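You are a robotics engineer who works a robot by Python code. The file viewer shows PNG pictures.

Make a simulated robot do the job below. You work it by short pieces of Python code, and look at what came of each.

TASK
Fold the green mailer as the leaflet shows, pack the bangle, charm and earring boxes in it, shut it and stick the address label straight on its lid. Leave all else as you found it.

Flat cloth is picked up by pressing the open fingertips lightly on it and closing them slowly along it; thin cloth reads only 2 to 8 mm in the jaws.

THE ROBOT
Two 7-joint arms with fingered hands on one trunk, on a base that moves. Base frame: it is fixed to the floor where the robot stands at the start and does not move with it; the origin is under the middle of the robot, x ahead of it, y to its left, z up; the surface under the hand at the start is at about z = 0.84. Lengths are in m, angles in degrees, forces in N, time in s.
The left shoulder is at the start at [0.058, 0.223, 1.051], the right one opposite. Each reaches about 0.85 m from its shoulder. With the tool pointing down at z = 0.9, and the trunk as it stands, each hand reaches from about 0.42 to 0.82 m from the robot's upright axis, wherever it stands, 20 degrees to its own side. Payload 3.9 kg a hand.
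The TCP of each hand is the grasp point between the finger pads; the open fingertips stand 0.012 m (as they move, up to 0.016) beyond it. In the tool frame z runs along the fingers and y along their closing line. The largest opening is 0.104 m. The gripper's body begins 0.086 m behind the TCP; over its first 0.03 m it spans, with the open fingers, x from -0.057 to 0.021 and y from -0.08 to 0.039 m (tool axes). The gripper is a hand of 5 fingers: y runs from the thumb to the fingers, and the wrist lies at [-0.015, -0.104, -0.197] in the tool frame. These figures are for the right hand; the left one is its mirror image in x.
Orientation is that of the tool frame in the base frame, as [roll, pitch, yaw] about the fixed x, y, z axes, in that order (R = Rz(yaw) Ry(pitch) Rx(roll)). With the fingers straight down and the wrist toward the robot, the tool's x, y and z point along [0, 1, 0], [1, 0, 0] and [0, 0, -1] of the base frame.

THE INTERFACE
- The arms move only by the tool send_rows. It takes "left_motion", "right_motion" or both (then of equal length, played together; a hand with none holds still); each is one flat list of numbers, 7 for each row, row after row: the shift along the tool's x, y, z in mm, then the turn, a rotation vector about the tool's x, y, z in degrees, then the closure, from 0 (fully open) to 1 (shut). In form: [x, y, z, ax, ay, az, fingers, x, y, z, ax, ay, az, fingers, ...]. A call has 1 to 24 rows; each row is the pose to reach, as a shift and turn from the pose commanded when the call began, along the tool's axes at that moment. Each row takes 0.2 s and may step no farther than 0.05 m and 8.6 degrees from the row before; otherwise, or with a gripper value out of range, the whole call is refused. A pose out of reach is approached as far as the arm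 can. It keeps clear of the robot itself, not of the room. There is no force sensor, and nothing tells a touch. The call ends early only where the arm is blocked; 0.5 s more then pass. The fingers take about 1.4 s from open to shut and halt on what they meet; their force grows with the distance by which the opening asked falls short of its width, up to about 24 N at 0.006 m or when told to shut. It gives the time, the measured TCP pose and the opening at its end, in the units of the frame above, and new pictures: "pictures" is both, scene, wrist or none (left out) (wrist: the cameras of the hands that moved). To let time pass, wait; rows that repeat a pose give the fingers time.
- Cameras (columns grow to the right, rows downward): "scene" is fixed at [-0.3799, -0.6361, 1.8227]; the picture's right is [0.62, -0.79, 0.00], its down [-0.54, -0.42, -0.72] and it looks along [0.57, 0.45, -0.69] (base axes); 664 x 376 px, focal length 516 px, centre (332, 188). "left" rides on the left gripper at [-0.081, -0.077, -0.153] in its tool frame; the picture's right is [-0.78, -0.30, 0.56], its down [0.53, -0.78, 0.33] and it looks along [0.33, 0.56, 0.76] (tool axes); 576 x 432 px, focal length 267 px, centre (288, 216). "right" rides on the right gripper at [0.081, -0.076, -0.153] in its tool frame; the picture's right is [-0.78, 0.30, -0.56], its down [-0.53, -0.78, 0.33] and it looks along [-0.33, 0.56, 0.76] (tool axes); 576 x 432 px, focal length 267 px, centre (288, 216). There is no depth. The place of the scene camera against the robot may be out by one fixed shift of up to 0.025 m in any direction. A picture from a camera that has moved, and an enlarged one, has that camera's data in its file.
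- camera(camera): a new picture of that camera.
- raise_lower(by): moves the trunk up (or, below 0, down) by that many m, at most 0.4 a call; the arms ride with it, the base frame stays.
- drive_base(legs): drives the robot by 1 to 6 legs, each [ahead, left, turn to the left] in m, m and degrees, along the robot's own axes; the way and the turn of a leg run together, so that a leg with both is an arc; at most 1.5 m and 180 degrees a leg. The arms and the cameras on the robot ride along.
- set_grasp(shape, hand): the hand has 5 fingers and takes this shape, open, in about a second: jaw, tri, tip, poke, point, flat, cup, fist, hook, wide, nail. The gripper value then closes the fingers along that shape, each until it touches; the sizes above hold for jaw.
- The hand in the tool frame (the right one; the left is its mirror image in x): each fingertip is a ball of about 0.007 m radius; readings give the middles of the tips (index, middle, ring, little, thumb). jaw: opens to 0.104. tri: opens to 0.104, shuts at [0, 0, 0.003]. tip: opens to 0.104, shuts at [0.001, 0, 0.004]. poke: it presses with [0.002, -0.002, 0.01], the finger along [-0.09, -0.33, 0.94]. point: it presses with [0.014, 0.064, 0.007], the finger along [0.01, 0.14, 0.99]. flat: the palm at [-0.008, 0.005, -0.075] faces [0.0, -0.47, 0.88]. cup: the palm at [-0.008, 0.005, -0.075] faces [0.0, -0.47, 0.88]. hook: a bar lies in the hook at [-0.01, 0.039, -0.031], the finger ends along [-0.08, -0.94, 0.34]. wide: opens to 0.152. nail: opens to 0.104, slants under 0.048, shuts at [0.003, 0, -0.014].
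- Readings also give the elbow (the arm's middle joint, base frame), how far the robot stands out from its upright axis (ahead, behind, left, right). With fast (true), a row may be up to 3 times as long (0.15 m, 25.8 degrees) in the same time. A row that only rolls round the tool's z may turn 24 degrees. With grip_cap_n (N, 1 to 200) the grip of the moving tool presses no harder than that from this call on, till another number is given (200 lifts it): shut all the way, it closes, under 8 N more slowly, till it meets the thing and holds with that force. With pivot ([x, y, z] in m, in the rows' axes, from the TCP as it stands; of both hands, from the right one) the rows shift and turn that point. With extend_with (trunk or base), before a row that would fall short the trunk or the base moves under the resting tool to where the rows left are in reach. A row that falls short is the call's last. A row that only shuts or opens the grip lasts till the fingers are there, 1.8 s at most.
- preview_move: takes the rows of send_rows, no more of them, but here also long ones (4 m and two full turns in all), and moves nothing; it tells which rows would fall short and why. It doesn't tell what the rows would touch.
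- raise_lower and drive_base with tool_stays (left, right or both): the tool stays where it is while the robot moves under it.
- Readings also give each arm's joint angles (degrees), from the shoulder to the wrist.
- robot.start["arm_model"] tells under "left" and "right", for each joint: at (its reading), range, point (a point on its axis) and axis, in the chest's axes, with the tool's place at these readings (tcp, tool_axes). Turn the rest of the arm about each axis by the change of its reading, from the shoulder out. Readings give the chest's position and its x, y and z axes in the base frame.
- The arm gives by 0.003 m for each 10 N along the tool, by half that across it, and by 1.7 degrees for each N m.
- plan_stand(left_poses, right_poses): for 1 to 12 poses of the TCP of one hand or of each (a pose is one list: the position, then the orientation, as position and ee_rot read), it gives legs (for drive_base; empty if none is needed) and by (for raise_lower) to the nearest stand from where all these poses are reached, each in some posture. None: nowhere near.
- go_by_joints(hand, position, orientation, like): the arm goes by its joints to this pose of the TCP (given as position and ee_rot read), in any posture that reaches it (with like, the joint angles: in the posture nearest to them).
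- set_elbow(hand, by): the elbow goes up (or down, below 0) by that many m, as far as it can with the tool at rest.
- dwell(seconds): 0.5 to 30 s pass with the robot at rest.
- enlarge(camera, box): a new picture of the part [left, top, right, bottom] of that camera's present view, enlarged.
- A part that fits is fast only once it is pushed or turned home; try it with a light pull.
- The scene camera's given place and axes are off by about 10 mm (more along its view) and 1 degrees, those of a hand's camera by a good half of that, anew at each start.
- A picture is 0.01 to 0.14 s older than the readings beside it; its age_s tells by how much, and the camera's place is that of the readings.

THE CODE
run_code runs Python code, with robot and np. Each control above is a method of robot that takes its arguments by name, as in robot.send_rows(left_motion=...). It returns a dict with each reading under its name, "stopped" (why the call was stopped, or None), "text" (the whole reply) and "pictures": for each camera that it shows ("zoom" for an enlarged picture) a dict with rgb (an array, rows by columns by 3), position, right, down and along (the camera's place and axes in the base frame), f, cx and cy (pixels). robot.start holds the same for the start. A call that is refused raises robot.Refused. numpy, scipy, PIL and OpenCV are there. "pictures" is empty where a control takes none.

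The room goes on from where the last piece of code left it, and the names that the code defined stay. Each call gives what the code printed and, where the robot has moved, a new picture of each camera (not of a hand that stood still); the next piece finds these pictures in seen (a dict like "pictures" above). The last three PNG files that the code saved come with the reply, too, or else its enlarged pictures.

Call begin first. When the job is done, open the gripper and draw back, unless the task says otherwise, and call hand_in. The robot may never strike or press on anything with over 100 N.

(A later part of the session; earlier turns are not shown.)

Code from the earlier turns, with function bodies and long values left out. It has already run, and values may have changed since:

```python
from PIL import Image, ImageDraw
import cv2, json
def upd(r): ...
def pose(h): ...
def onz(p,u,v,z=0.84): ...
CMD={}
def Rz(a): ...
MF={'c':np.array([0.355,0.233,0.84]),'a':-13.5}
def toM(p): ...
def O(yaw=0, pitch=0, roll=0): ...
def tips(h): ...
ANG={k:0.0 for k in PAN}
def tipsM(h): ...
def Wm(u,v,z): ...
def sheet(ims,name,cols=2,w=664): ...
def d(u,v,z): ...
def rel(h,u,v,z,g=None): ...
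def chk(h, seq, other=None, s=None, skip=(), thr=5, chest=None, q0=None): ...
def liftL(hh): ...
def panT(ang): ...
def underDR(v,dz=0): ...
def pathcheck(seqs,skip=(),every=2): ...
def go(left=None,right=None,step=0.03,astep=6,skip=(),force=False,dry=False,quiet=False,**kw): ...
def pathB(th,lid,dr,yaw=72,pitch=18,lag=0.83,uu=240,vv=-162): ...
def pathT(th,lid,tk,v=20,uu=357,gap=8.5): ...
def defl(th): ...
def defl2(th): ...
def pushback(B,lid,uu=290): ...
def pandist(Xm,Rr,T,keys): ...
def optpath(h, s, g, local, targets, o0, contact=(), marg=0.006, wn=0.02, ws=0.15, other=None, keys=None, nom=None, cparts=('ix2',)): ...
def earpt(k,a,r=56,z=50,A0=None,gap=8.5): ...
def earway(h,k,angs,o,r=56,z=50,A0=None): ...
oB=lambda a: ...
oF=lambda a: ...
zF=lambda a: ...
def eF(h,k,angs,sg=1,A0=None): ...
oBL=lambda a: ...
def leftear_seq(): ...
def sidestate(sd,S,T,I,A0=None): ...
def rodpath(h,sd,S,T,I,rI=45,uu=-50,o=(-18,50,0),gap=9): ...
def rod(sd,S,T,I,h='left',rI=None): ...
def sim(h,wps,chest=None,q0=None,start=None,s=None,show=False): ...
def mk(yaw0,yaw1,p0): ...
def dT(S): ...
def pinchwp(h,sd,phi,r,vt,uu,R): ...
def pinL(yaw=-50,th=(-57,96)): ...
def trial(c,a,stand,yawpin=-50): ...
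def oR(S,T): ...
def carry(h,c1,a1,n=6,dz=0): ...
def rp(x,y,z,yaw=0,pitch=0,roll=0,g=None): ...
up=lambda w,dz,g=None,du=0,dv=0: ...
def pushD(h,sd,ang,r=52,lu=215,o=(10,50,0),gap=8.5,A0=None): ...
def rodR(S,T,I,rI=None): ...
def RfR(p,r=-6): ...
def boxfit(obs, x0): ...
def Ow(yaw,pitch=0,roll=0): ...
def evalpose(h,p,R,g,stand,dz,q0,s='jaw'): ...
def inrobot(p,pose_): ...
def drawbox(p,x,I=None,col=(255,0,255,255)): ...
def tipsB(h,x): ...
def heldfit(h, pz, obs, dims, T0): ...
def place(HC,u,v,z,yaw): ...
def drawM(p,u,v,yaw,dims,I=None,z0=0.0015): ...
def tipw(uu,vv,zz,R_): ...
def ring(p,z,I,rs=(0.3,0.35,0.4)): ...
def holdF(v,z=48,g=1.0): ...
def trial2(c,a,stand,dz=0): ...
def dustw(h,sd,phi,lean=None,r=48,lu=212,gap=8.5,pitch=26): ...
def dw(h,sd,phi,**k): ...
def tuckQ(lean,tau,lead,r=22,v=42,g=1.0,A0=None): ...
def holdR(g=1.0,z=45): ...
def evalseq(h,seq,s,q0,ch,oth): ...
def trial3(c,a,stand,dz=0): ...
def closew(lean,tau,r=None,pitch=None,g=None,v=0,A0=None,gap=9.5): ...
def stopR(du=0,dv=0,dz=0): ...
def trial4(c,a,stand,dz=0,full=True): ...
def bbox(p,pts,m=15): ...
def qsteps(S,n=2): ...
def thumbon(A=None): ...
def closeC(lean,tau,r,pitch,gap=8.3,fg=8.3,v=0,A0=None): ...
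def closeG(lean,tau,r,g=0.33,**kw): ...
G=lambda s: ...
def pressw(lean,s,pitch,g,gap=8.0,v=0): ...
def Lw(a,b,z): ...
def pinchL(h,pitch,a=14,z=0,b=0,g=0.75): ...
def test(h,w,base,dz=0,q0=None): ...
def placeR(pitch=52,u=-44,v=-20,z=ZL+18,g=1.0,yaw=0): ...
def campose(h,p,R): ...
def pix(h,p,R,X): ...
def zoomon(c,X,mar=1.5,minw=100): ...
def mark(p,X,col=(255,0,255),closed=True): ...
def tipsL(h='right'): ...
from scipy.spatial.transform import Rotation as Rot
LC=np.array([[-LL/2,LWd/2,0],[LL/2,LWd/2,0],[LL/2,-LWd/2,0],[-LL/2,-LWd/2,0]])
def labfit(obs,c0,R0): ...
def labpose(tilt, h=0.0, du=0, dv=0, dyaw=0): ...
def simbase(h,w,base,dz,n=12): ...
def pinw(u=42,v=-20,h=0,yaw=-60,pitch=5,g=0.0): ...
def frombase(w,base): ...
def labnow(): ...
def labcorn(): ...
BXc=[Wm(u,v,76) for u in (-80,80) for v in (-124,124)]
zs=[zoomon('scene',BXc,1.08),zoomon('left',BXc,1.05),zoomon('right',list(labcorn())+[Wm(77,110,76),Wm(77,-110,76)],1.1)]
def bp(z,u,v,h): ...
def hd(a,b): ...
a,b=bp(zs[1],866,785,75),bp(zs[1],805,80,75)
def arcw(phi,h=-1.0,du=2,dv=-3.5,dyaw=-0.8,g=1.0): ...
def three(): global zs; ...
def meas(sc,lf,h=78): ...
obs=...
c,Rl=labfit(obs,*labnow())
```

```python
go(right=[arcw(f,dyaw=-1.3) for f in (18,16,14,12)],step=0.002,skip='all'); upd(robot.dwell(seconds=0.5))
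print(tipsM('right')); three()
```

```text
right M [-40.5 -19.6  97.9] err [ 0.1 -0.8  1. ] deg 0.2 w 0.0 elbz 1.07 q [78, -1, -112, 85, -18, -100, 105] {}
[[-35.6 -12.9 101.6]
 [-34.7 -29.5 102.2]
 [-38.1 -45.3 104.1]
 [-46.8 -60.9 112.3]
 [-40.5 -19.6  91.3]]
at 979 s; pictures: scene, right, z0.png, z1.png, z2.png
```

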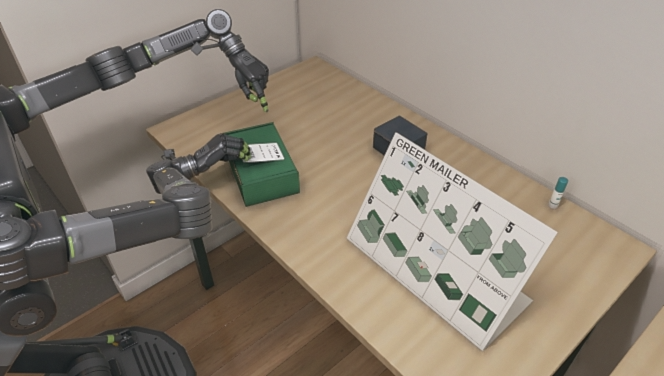

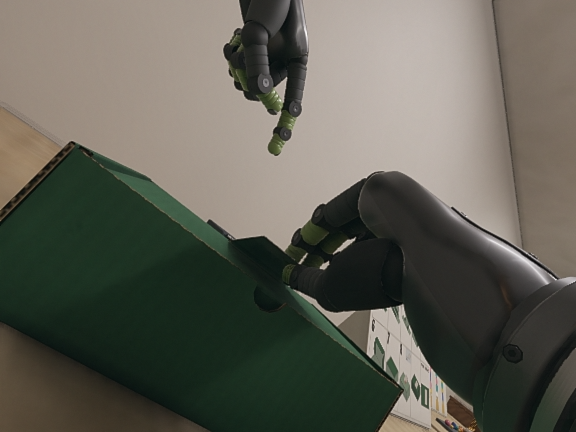

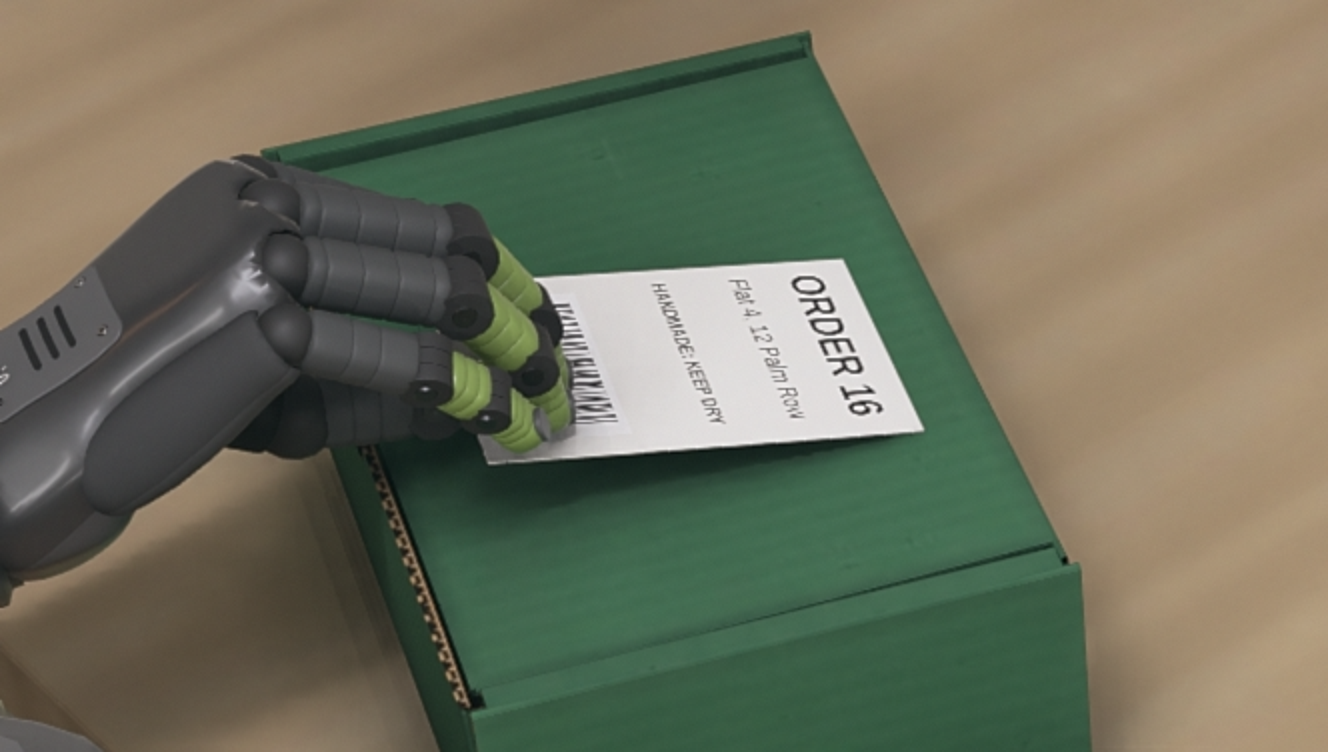

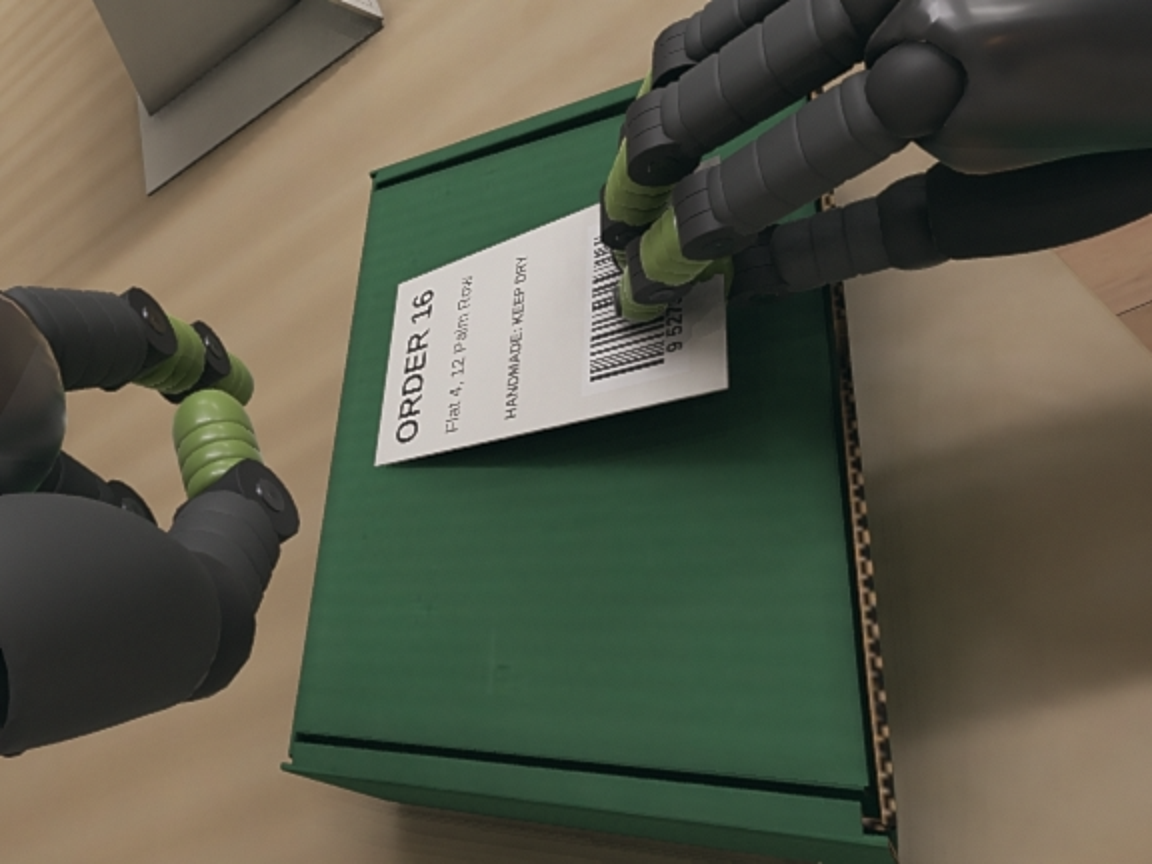

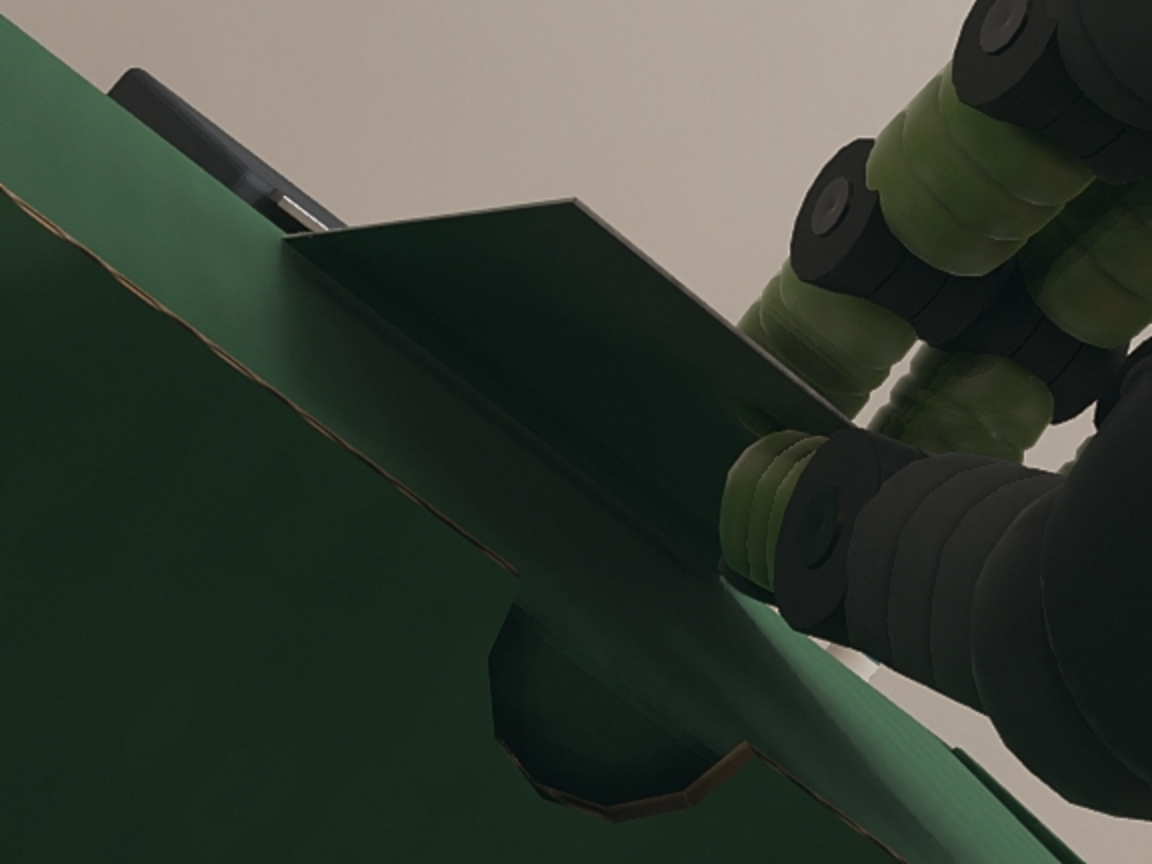

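```python
meas(((843,260),(924,431)),((374,465),(399,284)),h=77)
obs=[(zs[1],0,728/2,389/2,1),(zs[1],1,374/2,465/2,1),(zs[1],2,399/2,284/2,1),(zs[2],0,576/2,200/2,1),(zs[2],1,283/2,238/2,1)]
c,Rl=labfit(obs,*labnow()); print(Rot.from_matrix(Rz(MF['a']).T@Rl).as_euler('ZYX',degrees=True),np.round([toM(x)*1000 for x in c+LC@Rl.T],1))
print('tips in label',np.round((np.array(tips('right'))-c)@Rl*1000,1))
print(np.round(Rot.from_matrix(pose('right')[1]@labpose(28,0)[1].T).as_rotvec(degrees=True),2))
```

```text
label [58.3 20.5 77. ] [ 57.5 -56.1  77. ] rel heading -0.52 | gap [19.  19.1 -1. ]
label [56.6 18.3 77. ] [ 55.9 -59.1  77. ] rel heading -0.90 | gap [17.8 20.  -1. ]
res mm [-0.1 -0.2  0.1 -0.2  0.1 -0.1 -0.2  0.  -0.4 -0.2]
[-0.7221 10.8479 -0.2045] [[-57.2  19.3  98.4]
 [ 56.7  17.9  76.6]
 [ 55.8 -59.3  76.9]
 [-58.1 -57.9  98.7]]
tips in label [[-37.    6.6   7.1]
 [-36.  -10.    7.8]
 [-39.5 -25.8   9.1]
 [-49.4 -41.6  15.5]
 [-39.8  -0.1  -3.9]]
[-0.23 -0.08 -1.27]
at 979 s; pictures: none, as the robot has not moved
```

```python
go(right=[arcw(10.7,dyaw=-0.75)],step=0.002,skip='all'); upd(robot.dwell(seconds=0.5)); print(tipsM('right'))
three(); Z1=zs
go(left=[pinw(u=47,v=0,h=60),pinw(u=47,v=-21,h=25),pinw(u=47,v=-21,h=8)],step=0.012)
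print(tipsM('left')[0])
```

```text
right M [-39.7 -18.9  95.9] err [1.3 0.9 1.2] deg 0.3 w 0.0 elbz 1.07 q [78, 0, -112, 85, -18, -100, 105] {}
[[-35.  -11.8  99.6]
 [-34.  -28.4 100.2]
 [-37.2 -44.2 102.1]
 [-45.7 -59.9 110.3]
 [-39.9 -18.5  89.3]]
left M [27.6 42.1 85.9] err [0.1 1.3 0.4] deg 0.2 w 0.0962 elbz 1.10 q [80, 17, -62, 38, 98, -71, -58] {}
[ 45.8 -17.8  91.7]
at 983 s; pictures: scene, left, z0.png, z1.png, z2.png
```

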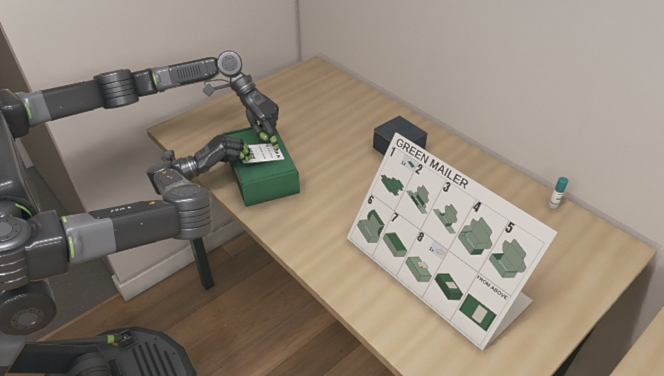

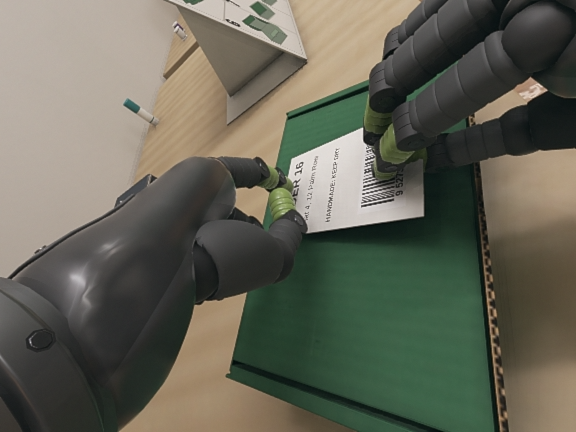

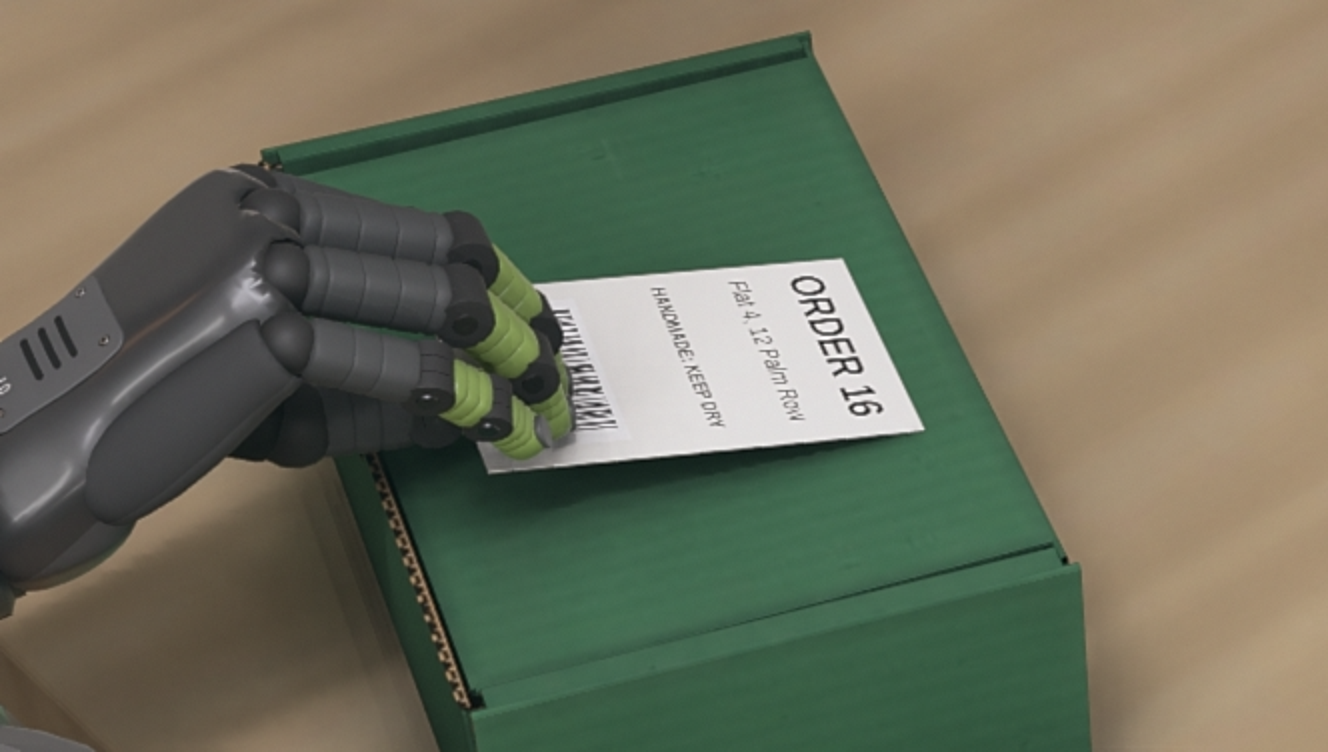

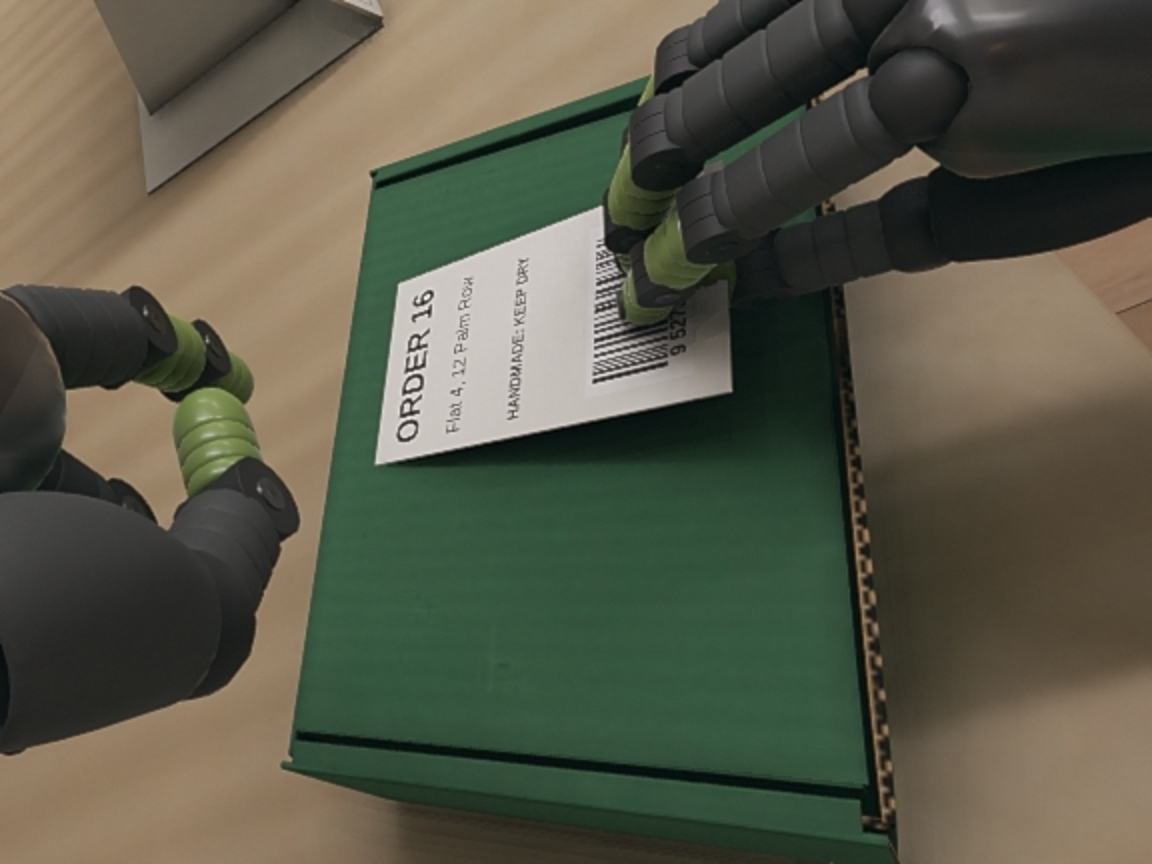

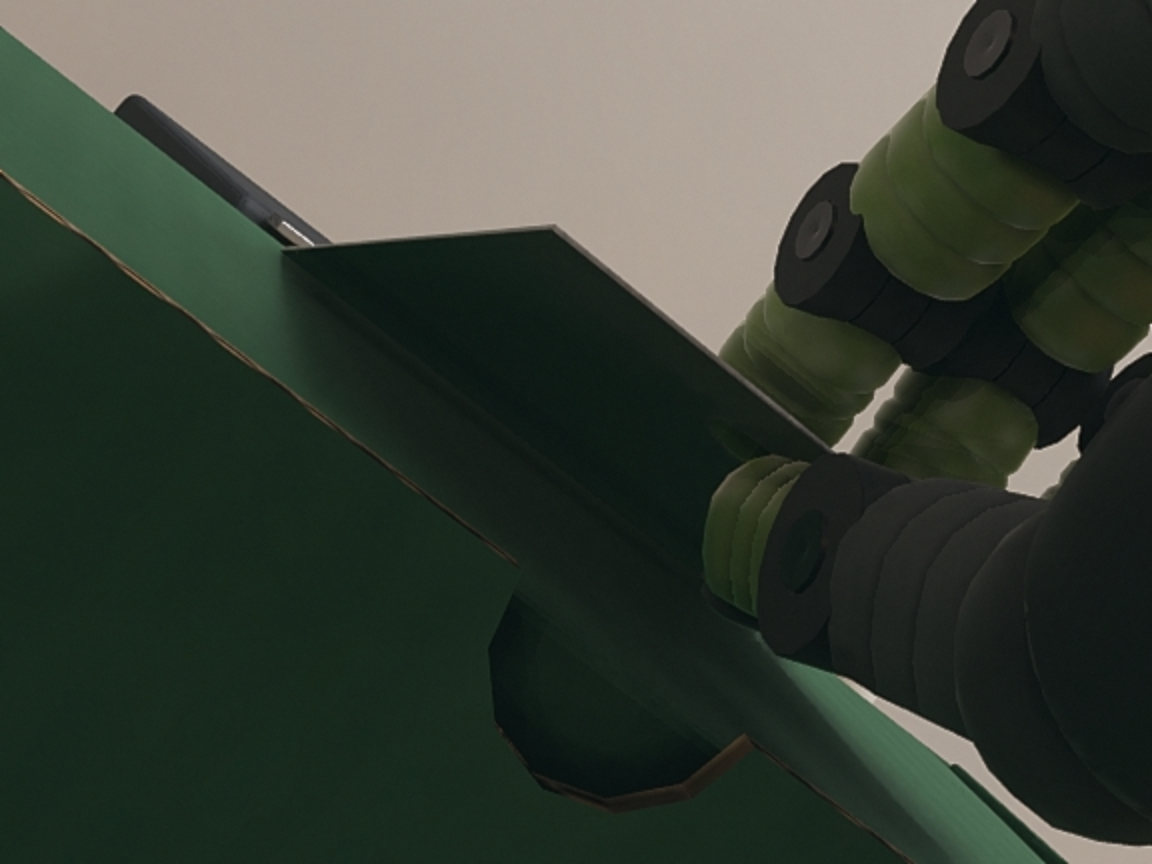

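```python
go(left=[pinw(u=47.5,v=-23,h=5),pinw(u=47.5,v=-23,h=-2.5)],step=0.002,skip='all'); upd(robot.dwell(seconds=0.5))
print(tipsM('left')[0])
p,R=CMD['right']
go(right=[(p+R[:,1]*0.001,R,0.86),(p+R[:,1]*0.006,R,0.86)],step=0.003,skip='all'); upd(robot.dwell(seconds=0.5))
print(tipsM('right'),tipsM('left')[0]); three()
```

```text
left M [28.1 38.8 77.8] err [0.1 0.1 2.8] deg 0.6 w 0.0962 elbz 1.09 q [80, 16, -61, 38, 98, -70, -58] {}
[ 47.5 -22.7  84.2]
right M [-36.5 -18.9 100.8] err [1.7 0.1 0.9] deg 0.3 w 0.0143 elbz 1.07 q [79, 0, -112, 85, -18, -100, 105] {}
[[-25.7 -11.7 111.2]
 [-25.6 -27.7 112.1]
 [-27.5 -44.8 117.1]
 [-36.4 -59.8 125.7]
 [-40.6 -20.1  85.5]] [ 47.3 -23.9  83.8]
at 988 s; pictures: scene, right, left, z0.png, z1.png, z2.png
```

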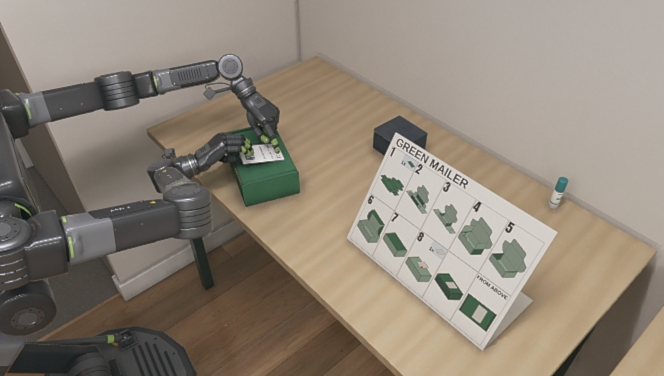

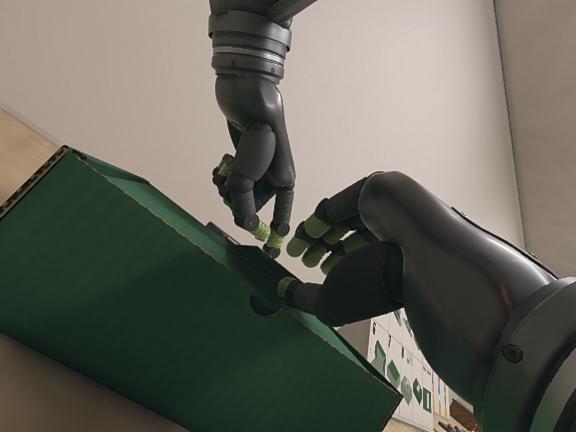

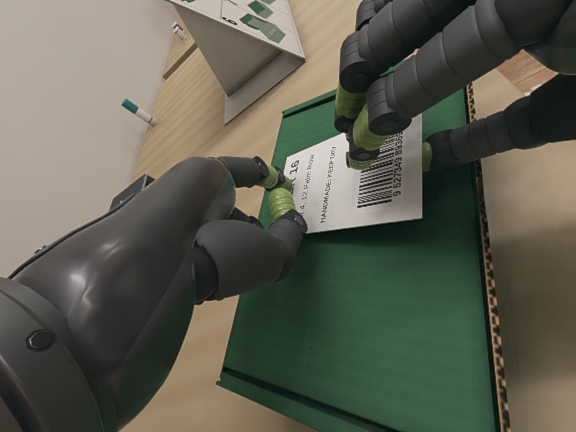

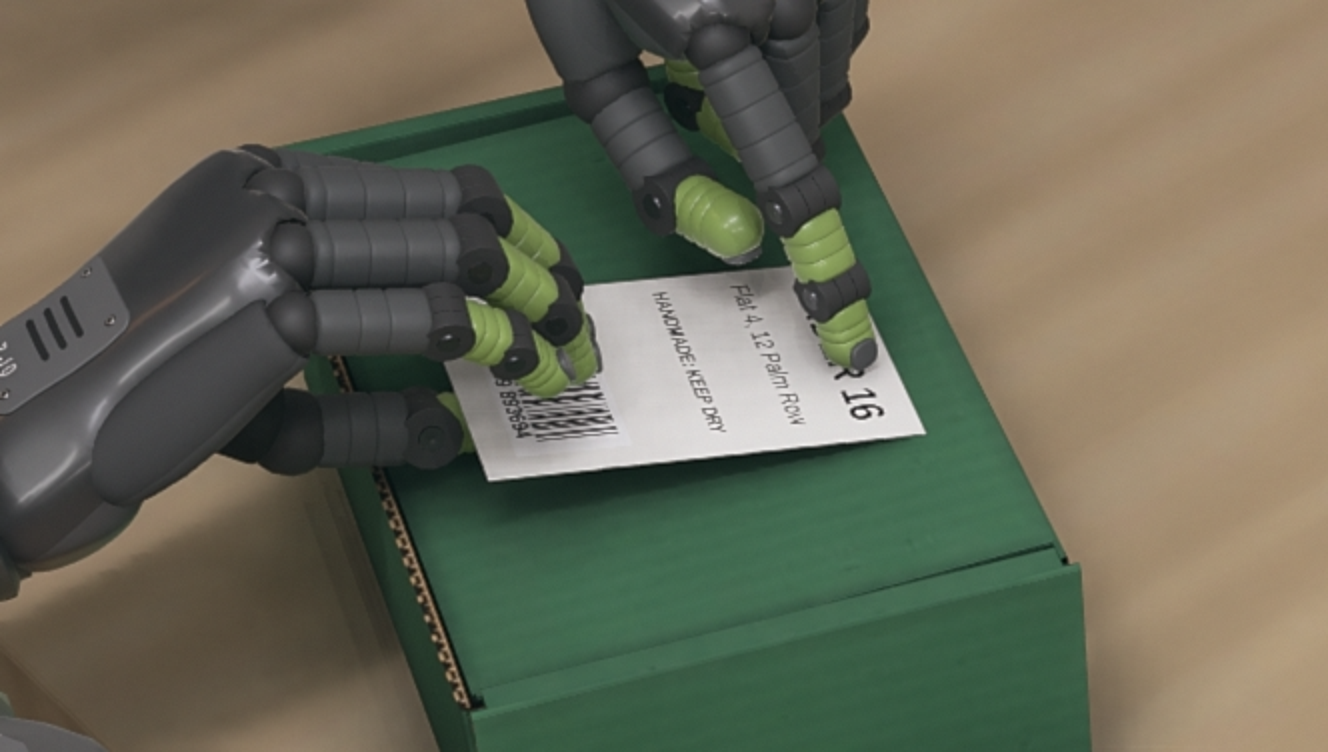

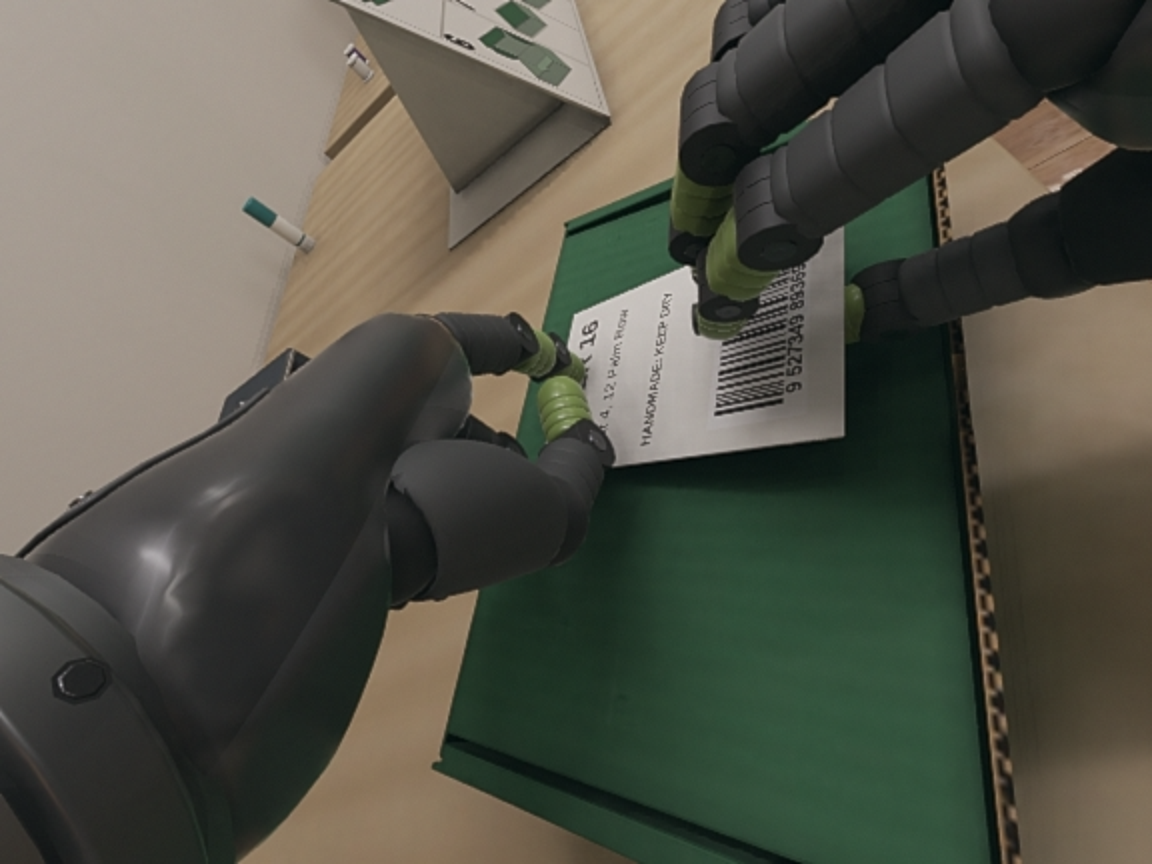

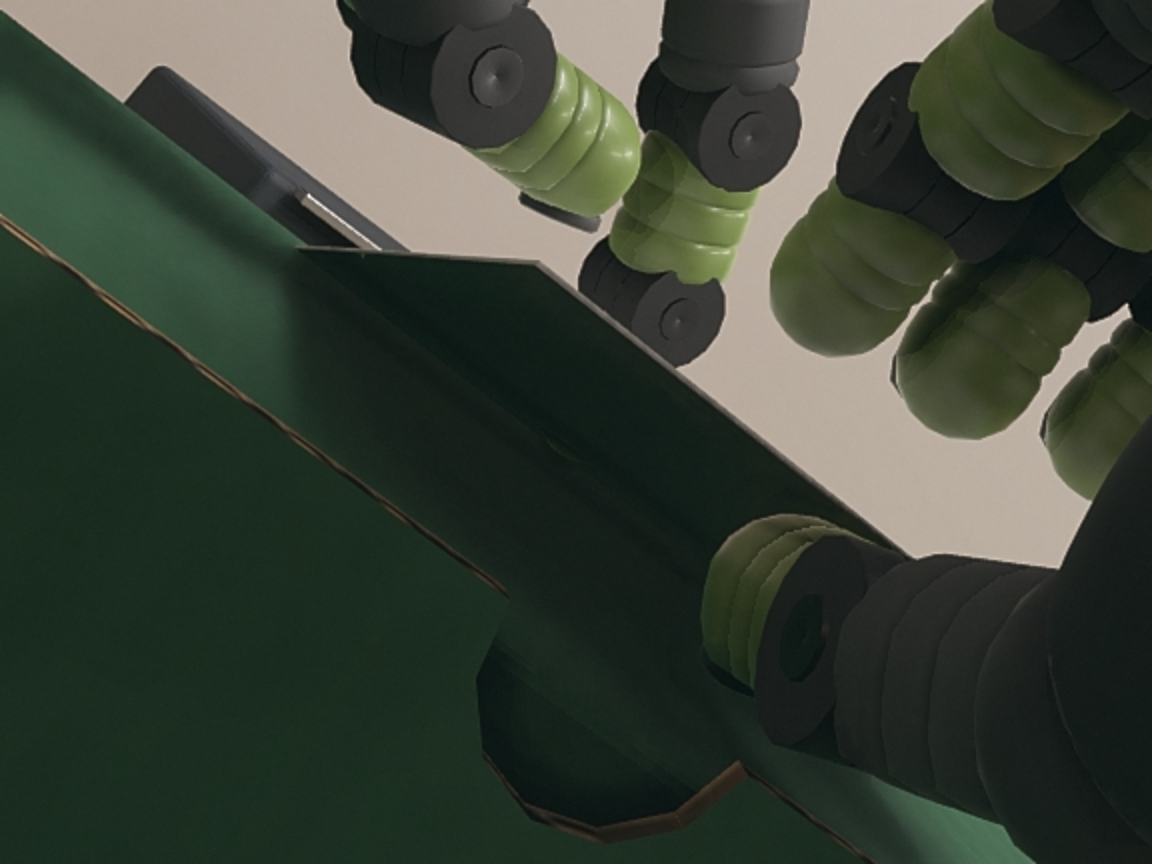

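```python
go(right=[rel('right',-8,0,1.5),rel('right',-14,0,2.5)],step=0.002,skip='all'); upd(robot.dwell(seconds=0.5))
print(tipsM('right')[4],tipsM('left')[0]); a=zoomon('scene',BXc,1.08)
go(right=[rel('right',-16,0,2)],step=0.002,skip='all'); upd(robot.dwell(seconds=0.5))
print(tipsM('right')[4],tipsM('left')[0]); b=zoomon('scene',BXc,1.08)
sheet([a['rgb'],b['rgb'],zoomon('left',BXc,1.05)['rgb'],zoomon('right',[Wm(58,20,76),Wm(58,-60,76),Wm(-58,20,90),Wm(-58,-40,76)],1.2)['rgb']],'r.png')
```

```text
right M [-51.1 -18.7 104.6] err [1.  0.3 2.2] deg 0.3 w 0.0153 elbz 1.07 q [78, 0, -110, 87, -19, -102, 103] {}
[-55.1 -20.6  90.8] [ 45.7 -23.4  84.7]
right M [-67.4 -18.2 105. ] err [0.7 0.9 0.6] deg 0.3 w 0.0152 elbz 1.03 q [70, 2, -102, 90, -29, -101, 94] {}
[-70.9 -19.9  91.1] [ 45.9 -21.8  84.3]
at 993 s; pictures: scene, right, left, r.png
```

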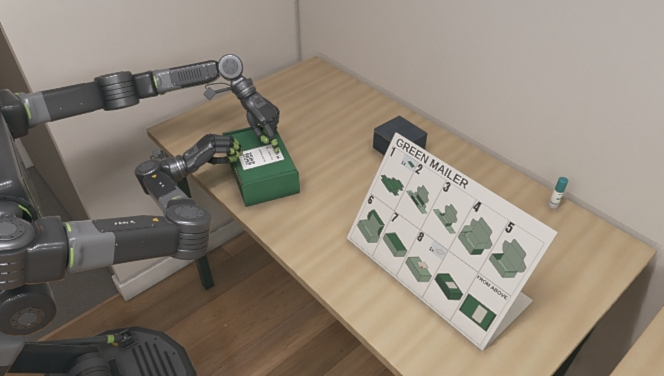

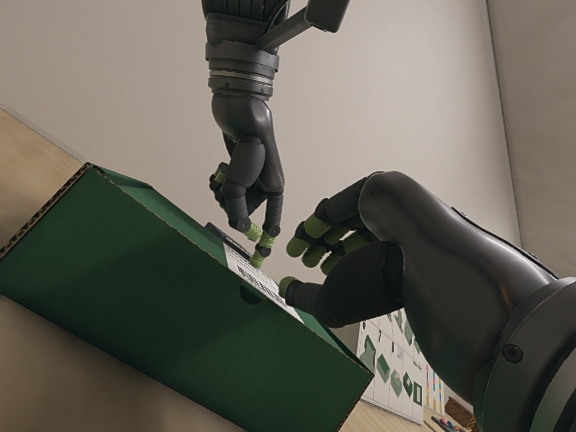

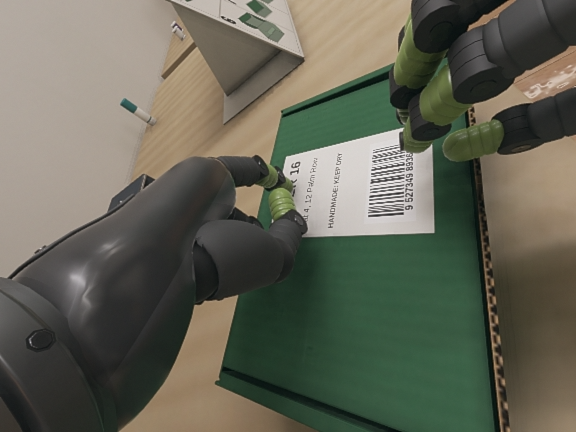

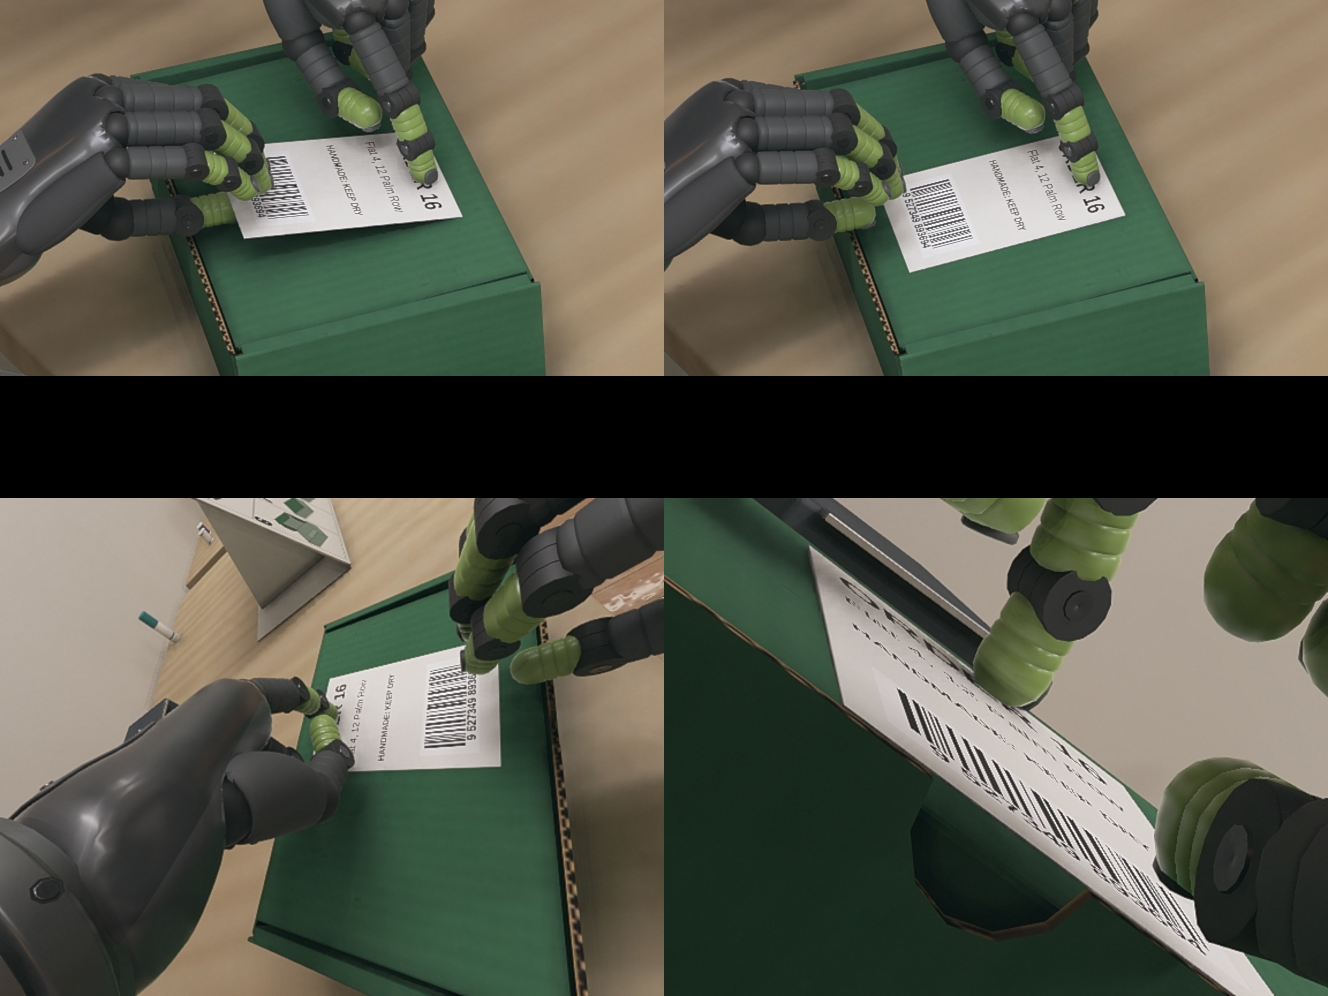

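```python
p,R=CMD['right']
path=[(p+d(-4,0,25),R,0.86),(Wm(-60,-90,160),O(15,45,0),0.86),(Wm(-70,-190,190),O(35,25,0),0.86)]
sim('right',path); go(right=path,skip=('lid','F','tuck'))
go(left=[pinw(u=47,v=-22,h=12),pinw(u=42,v=40,h=90)],step=0.01,skip=('lid',))
def lidortho(p,h=76.5,sc=3):
    us=np.arange(100,-100,-1/sc); vs=np.arange(140,-140,-1/sc); U,V=np.meshgrid(us,vs,indexing='ij')
    X=MF['c']+np.stack([U,V,np.full_like(U,h)],-1)/1000@Rz(MF['a']).T; D=X-p['position']; w=D@p['along']
    return cv2.remap(p['rgb'],(p['cx']+p['f']*(D@p['right'])/w-0.5).astype(np.float32),(p['cy']+p['f']*(D@p['down'])/w-0.5).astype(np.float32),cv2.INTER_CUBIC)
def labmeas(I,sc=3):
    f=I.astype(int); m=((f.min(2)>140)&(np.abs(f[...,0]-f[...,2])<28)).astype(np.uint8); m=cv2.morphologyEx(m,cv2.MORPH_CLOSE,np.ones((9,9)))
    cs,_=cv2.findContours(m,cv2.RETR_EXTERNAL,cv2.CHAIN_APPROX_NONE); c=max(cs,key=cv2.contourArea); (x,y),(w,h),a=cv2.minAreaRect(c)
    a=(a+45)%90-45; print('label centre u %.1f v %.1f size %.1f x %.1f heading %.2f'%(100-y/sc,140-x/sc,max(w,h)/sc,min(w,h)/sc,-a))
zs=[zoomon('scene',BXc,1.08),zoomon('left',BXc,1.05),zoomon('right',BXc,1.05)]
Is=[lidortho(z) for z in zs]
for I in Is: labmeas(I)
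sheet(Is,'r.png')
```

```text
err 0 margin 12 j6min 55 dq 12 {} [91, 52, -86, 123, 38, -55, 64]
right M [ -69.7 -192.   191. ] err [ 0.3 -2.   1. ] deg 0.4 w 0.0152 elbz 1.15 q [90, 52, -84, 123, 38, -56, 63] {}
left M [ 22.6 100.2 168.8] err [ 0.1 -1.6  1.3] deg 0.2 w 0.0 elbz 1.15 q [89, 19, -58, 31, 98, -82, -62] {}
label centre u 32.2 v -17.7 size 77.4 x 54.7 heading 2.31
label centre u -1.3 v -19.8 size 118.6 x 78.5 heading -1.43
label centre u 1.3 v -19.7 size 122.0 x 77.5 heading 0.95
at 999 s; pictures: scene, right, left, r.png
```

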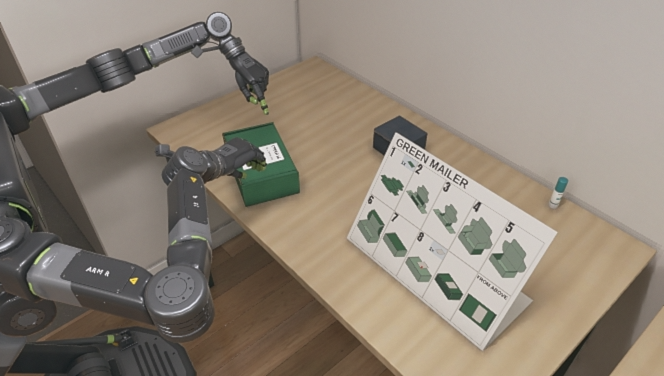

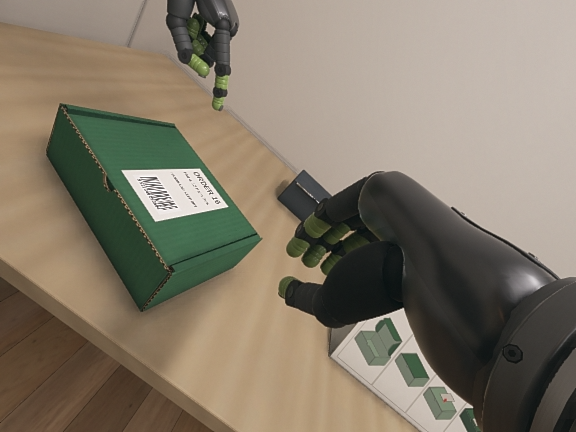

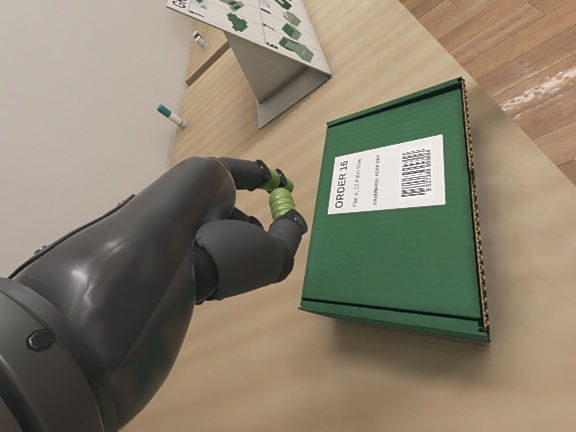

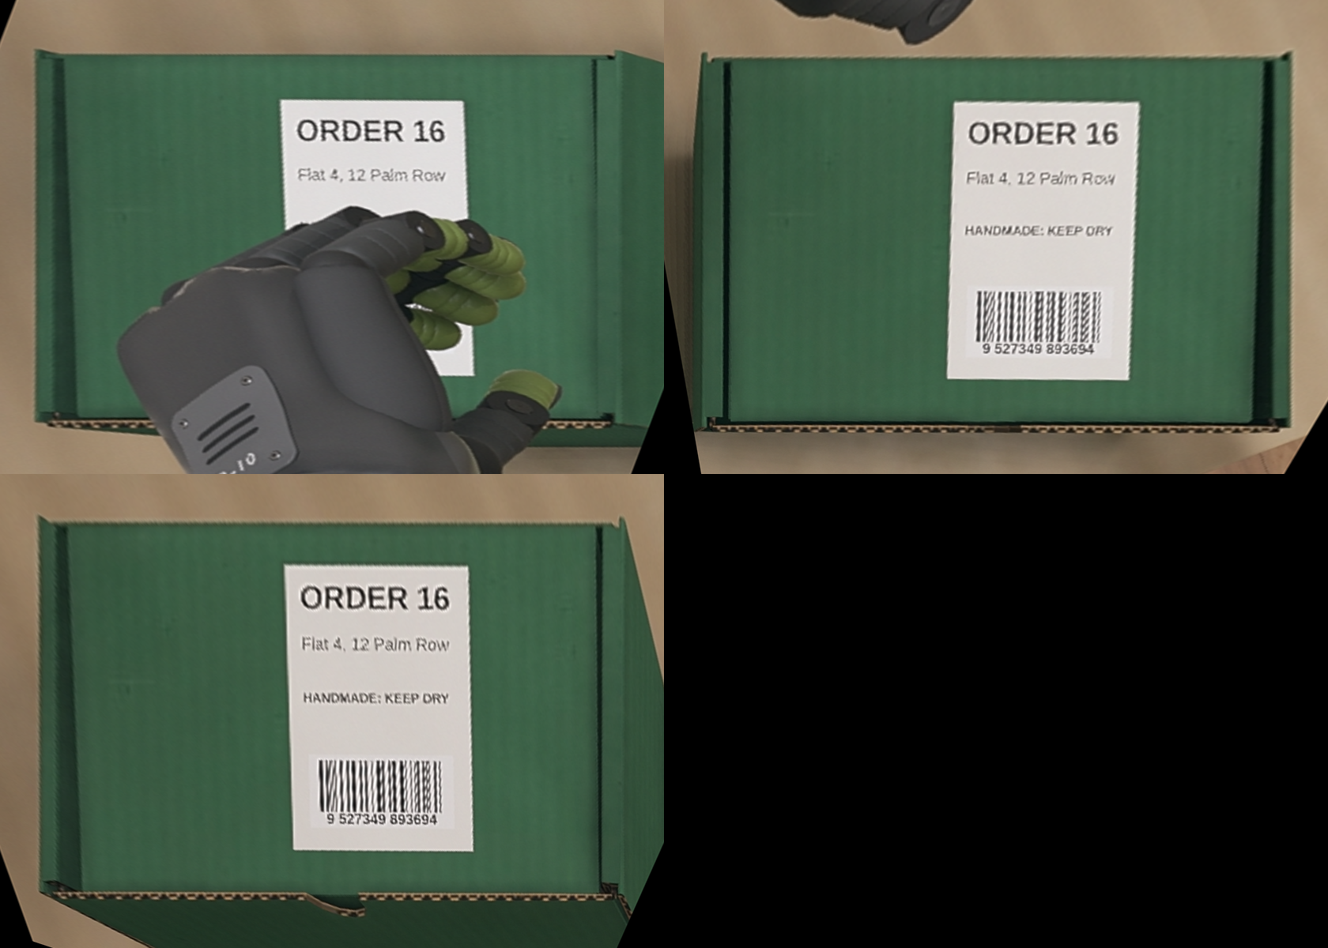

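```python
wr=(Wm(-90,-260,200),O(30,25,0),0.6); sim('right',[wr]); go(right=[wr])
pts=[(0,-20),(-44,-20),(-44,6),(0,6),(44,6),(44,-46),(0,-46),(-44,-46),(22,-20),(-22,-20)]
for i,(u,v) in enumerate(pts[:2]):
    dz=(u-40)*0.035
    go(left=[pinw(u=u+1.5,v=v-2.5,h=14+dz)],step=0.02,skip=('lid',),quiet=True)
    go(left=[pinw(u=u+1.5,v=v-2.5,h=3+dz),pinw(u=u+1.5,v=v-2.5,h=-4.5+dz)],step=0.003,skip='all',quiet=True); upd(robot.dwell(seconds=1.2))
    p,R=pose('left'); print((u,v),np.round(tipsM('left')[0],1),'err',np.round(toM(p)*1000-toM(CMD['left'][0])*1000,1),np.round(R.T@(np.array(tips('left'))[0]-p)*1000,1))
    if i==1: a=zoomon('scene',BXc,1.08); b=zoomon('right',BXc,1.05)
    go(left=[pinw(u=u+1.5,v=v-2.5,h=14+dz)],step=0.006,skip='all',quiet=True)
sheet([a['rgb'],b['rgb'],zoomon('scene',BXc,1.08)['rgb'],zoomon('right',BXc,1.05)['rgb']],'r.png')
```

```text
err 0 margin 12 j6min 57 dq 4 {} [91, 64, -83, 132, 40, -57, 63]
right M [ -93.7 -260.5  199.8] err [-3.7 -0.5 -0.2] deg 0.3 w 0.0399 elbz 1.15 q [90, 64, -83, 132, 39, -57, 64] {}
(0, -20) [ -0.3 -23.3  80.9] err [-1.1 -0.8  3.4] [-14.5  63.2   0.3]
(-44, -20) [-42.1 -21.5  78. ] err [1.2 0.7 2.3] [-14.5  62.8   0.3]
at 1012 s; pictures: scene, right, left, r.png
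```

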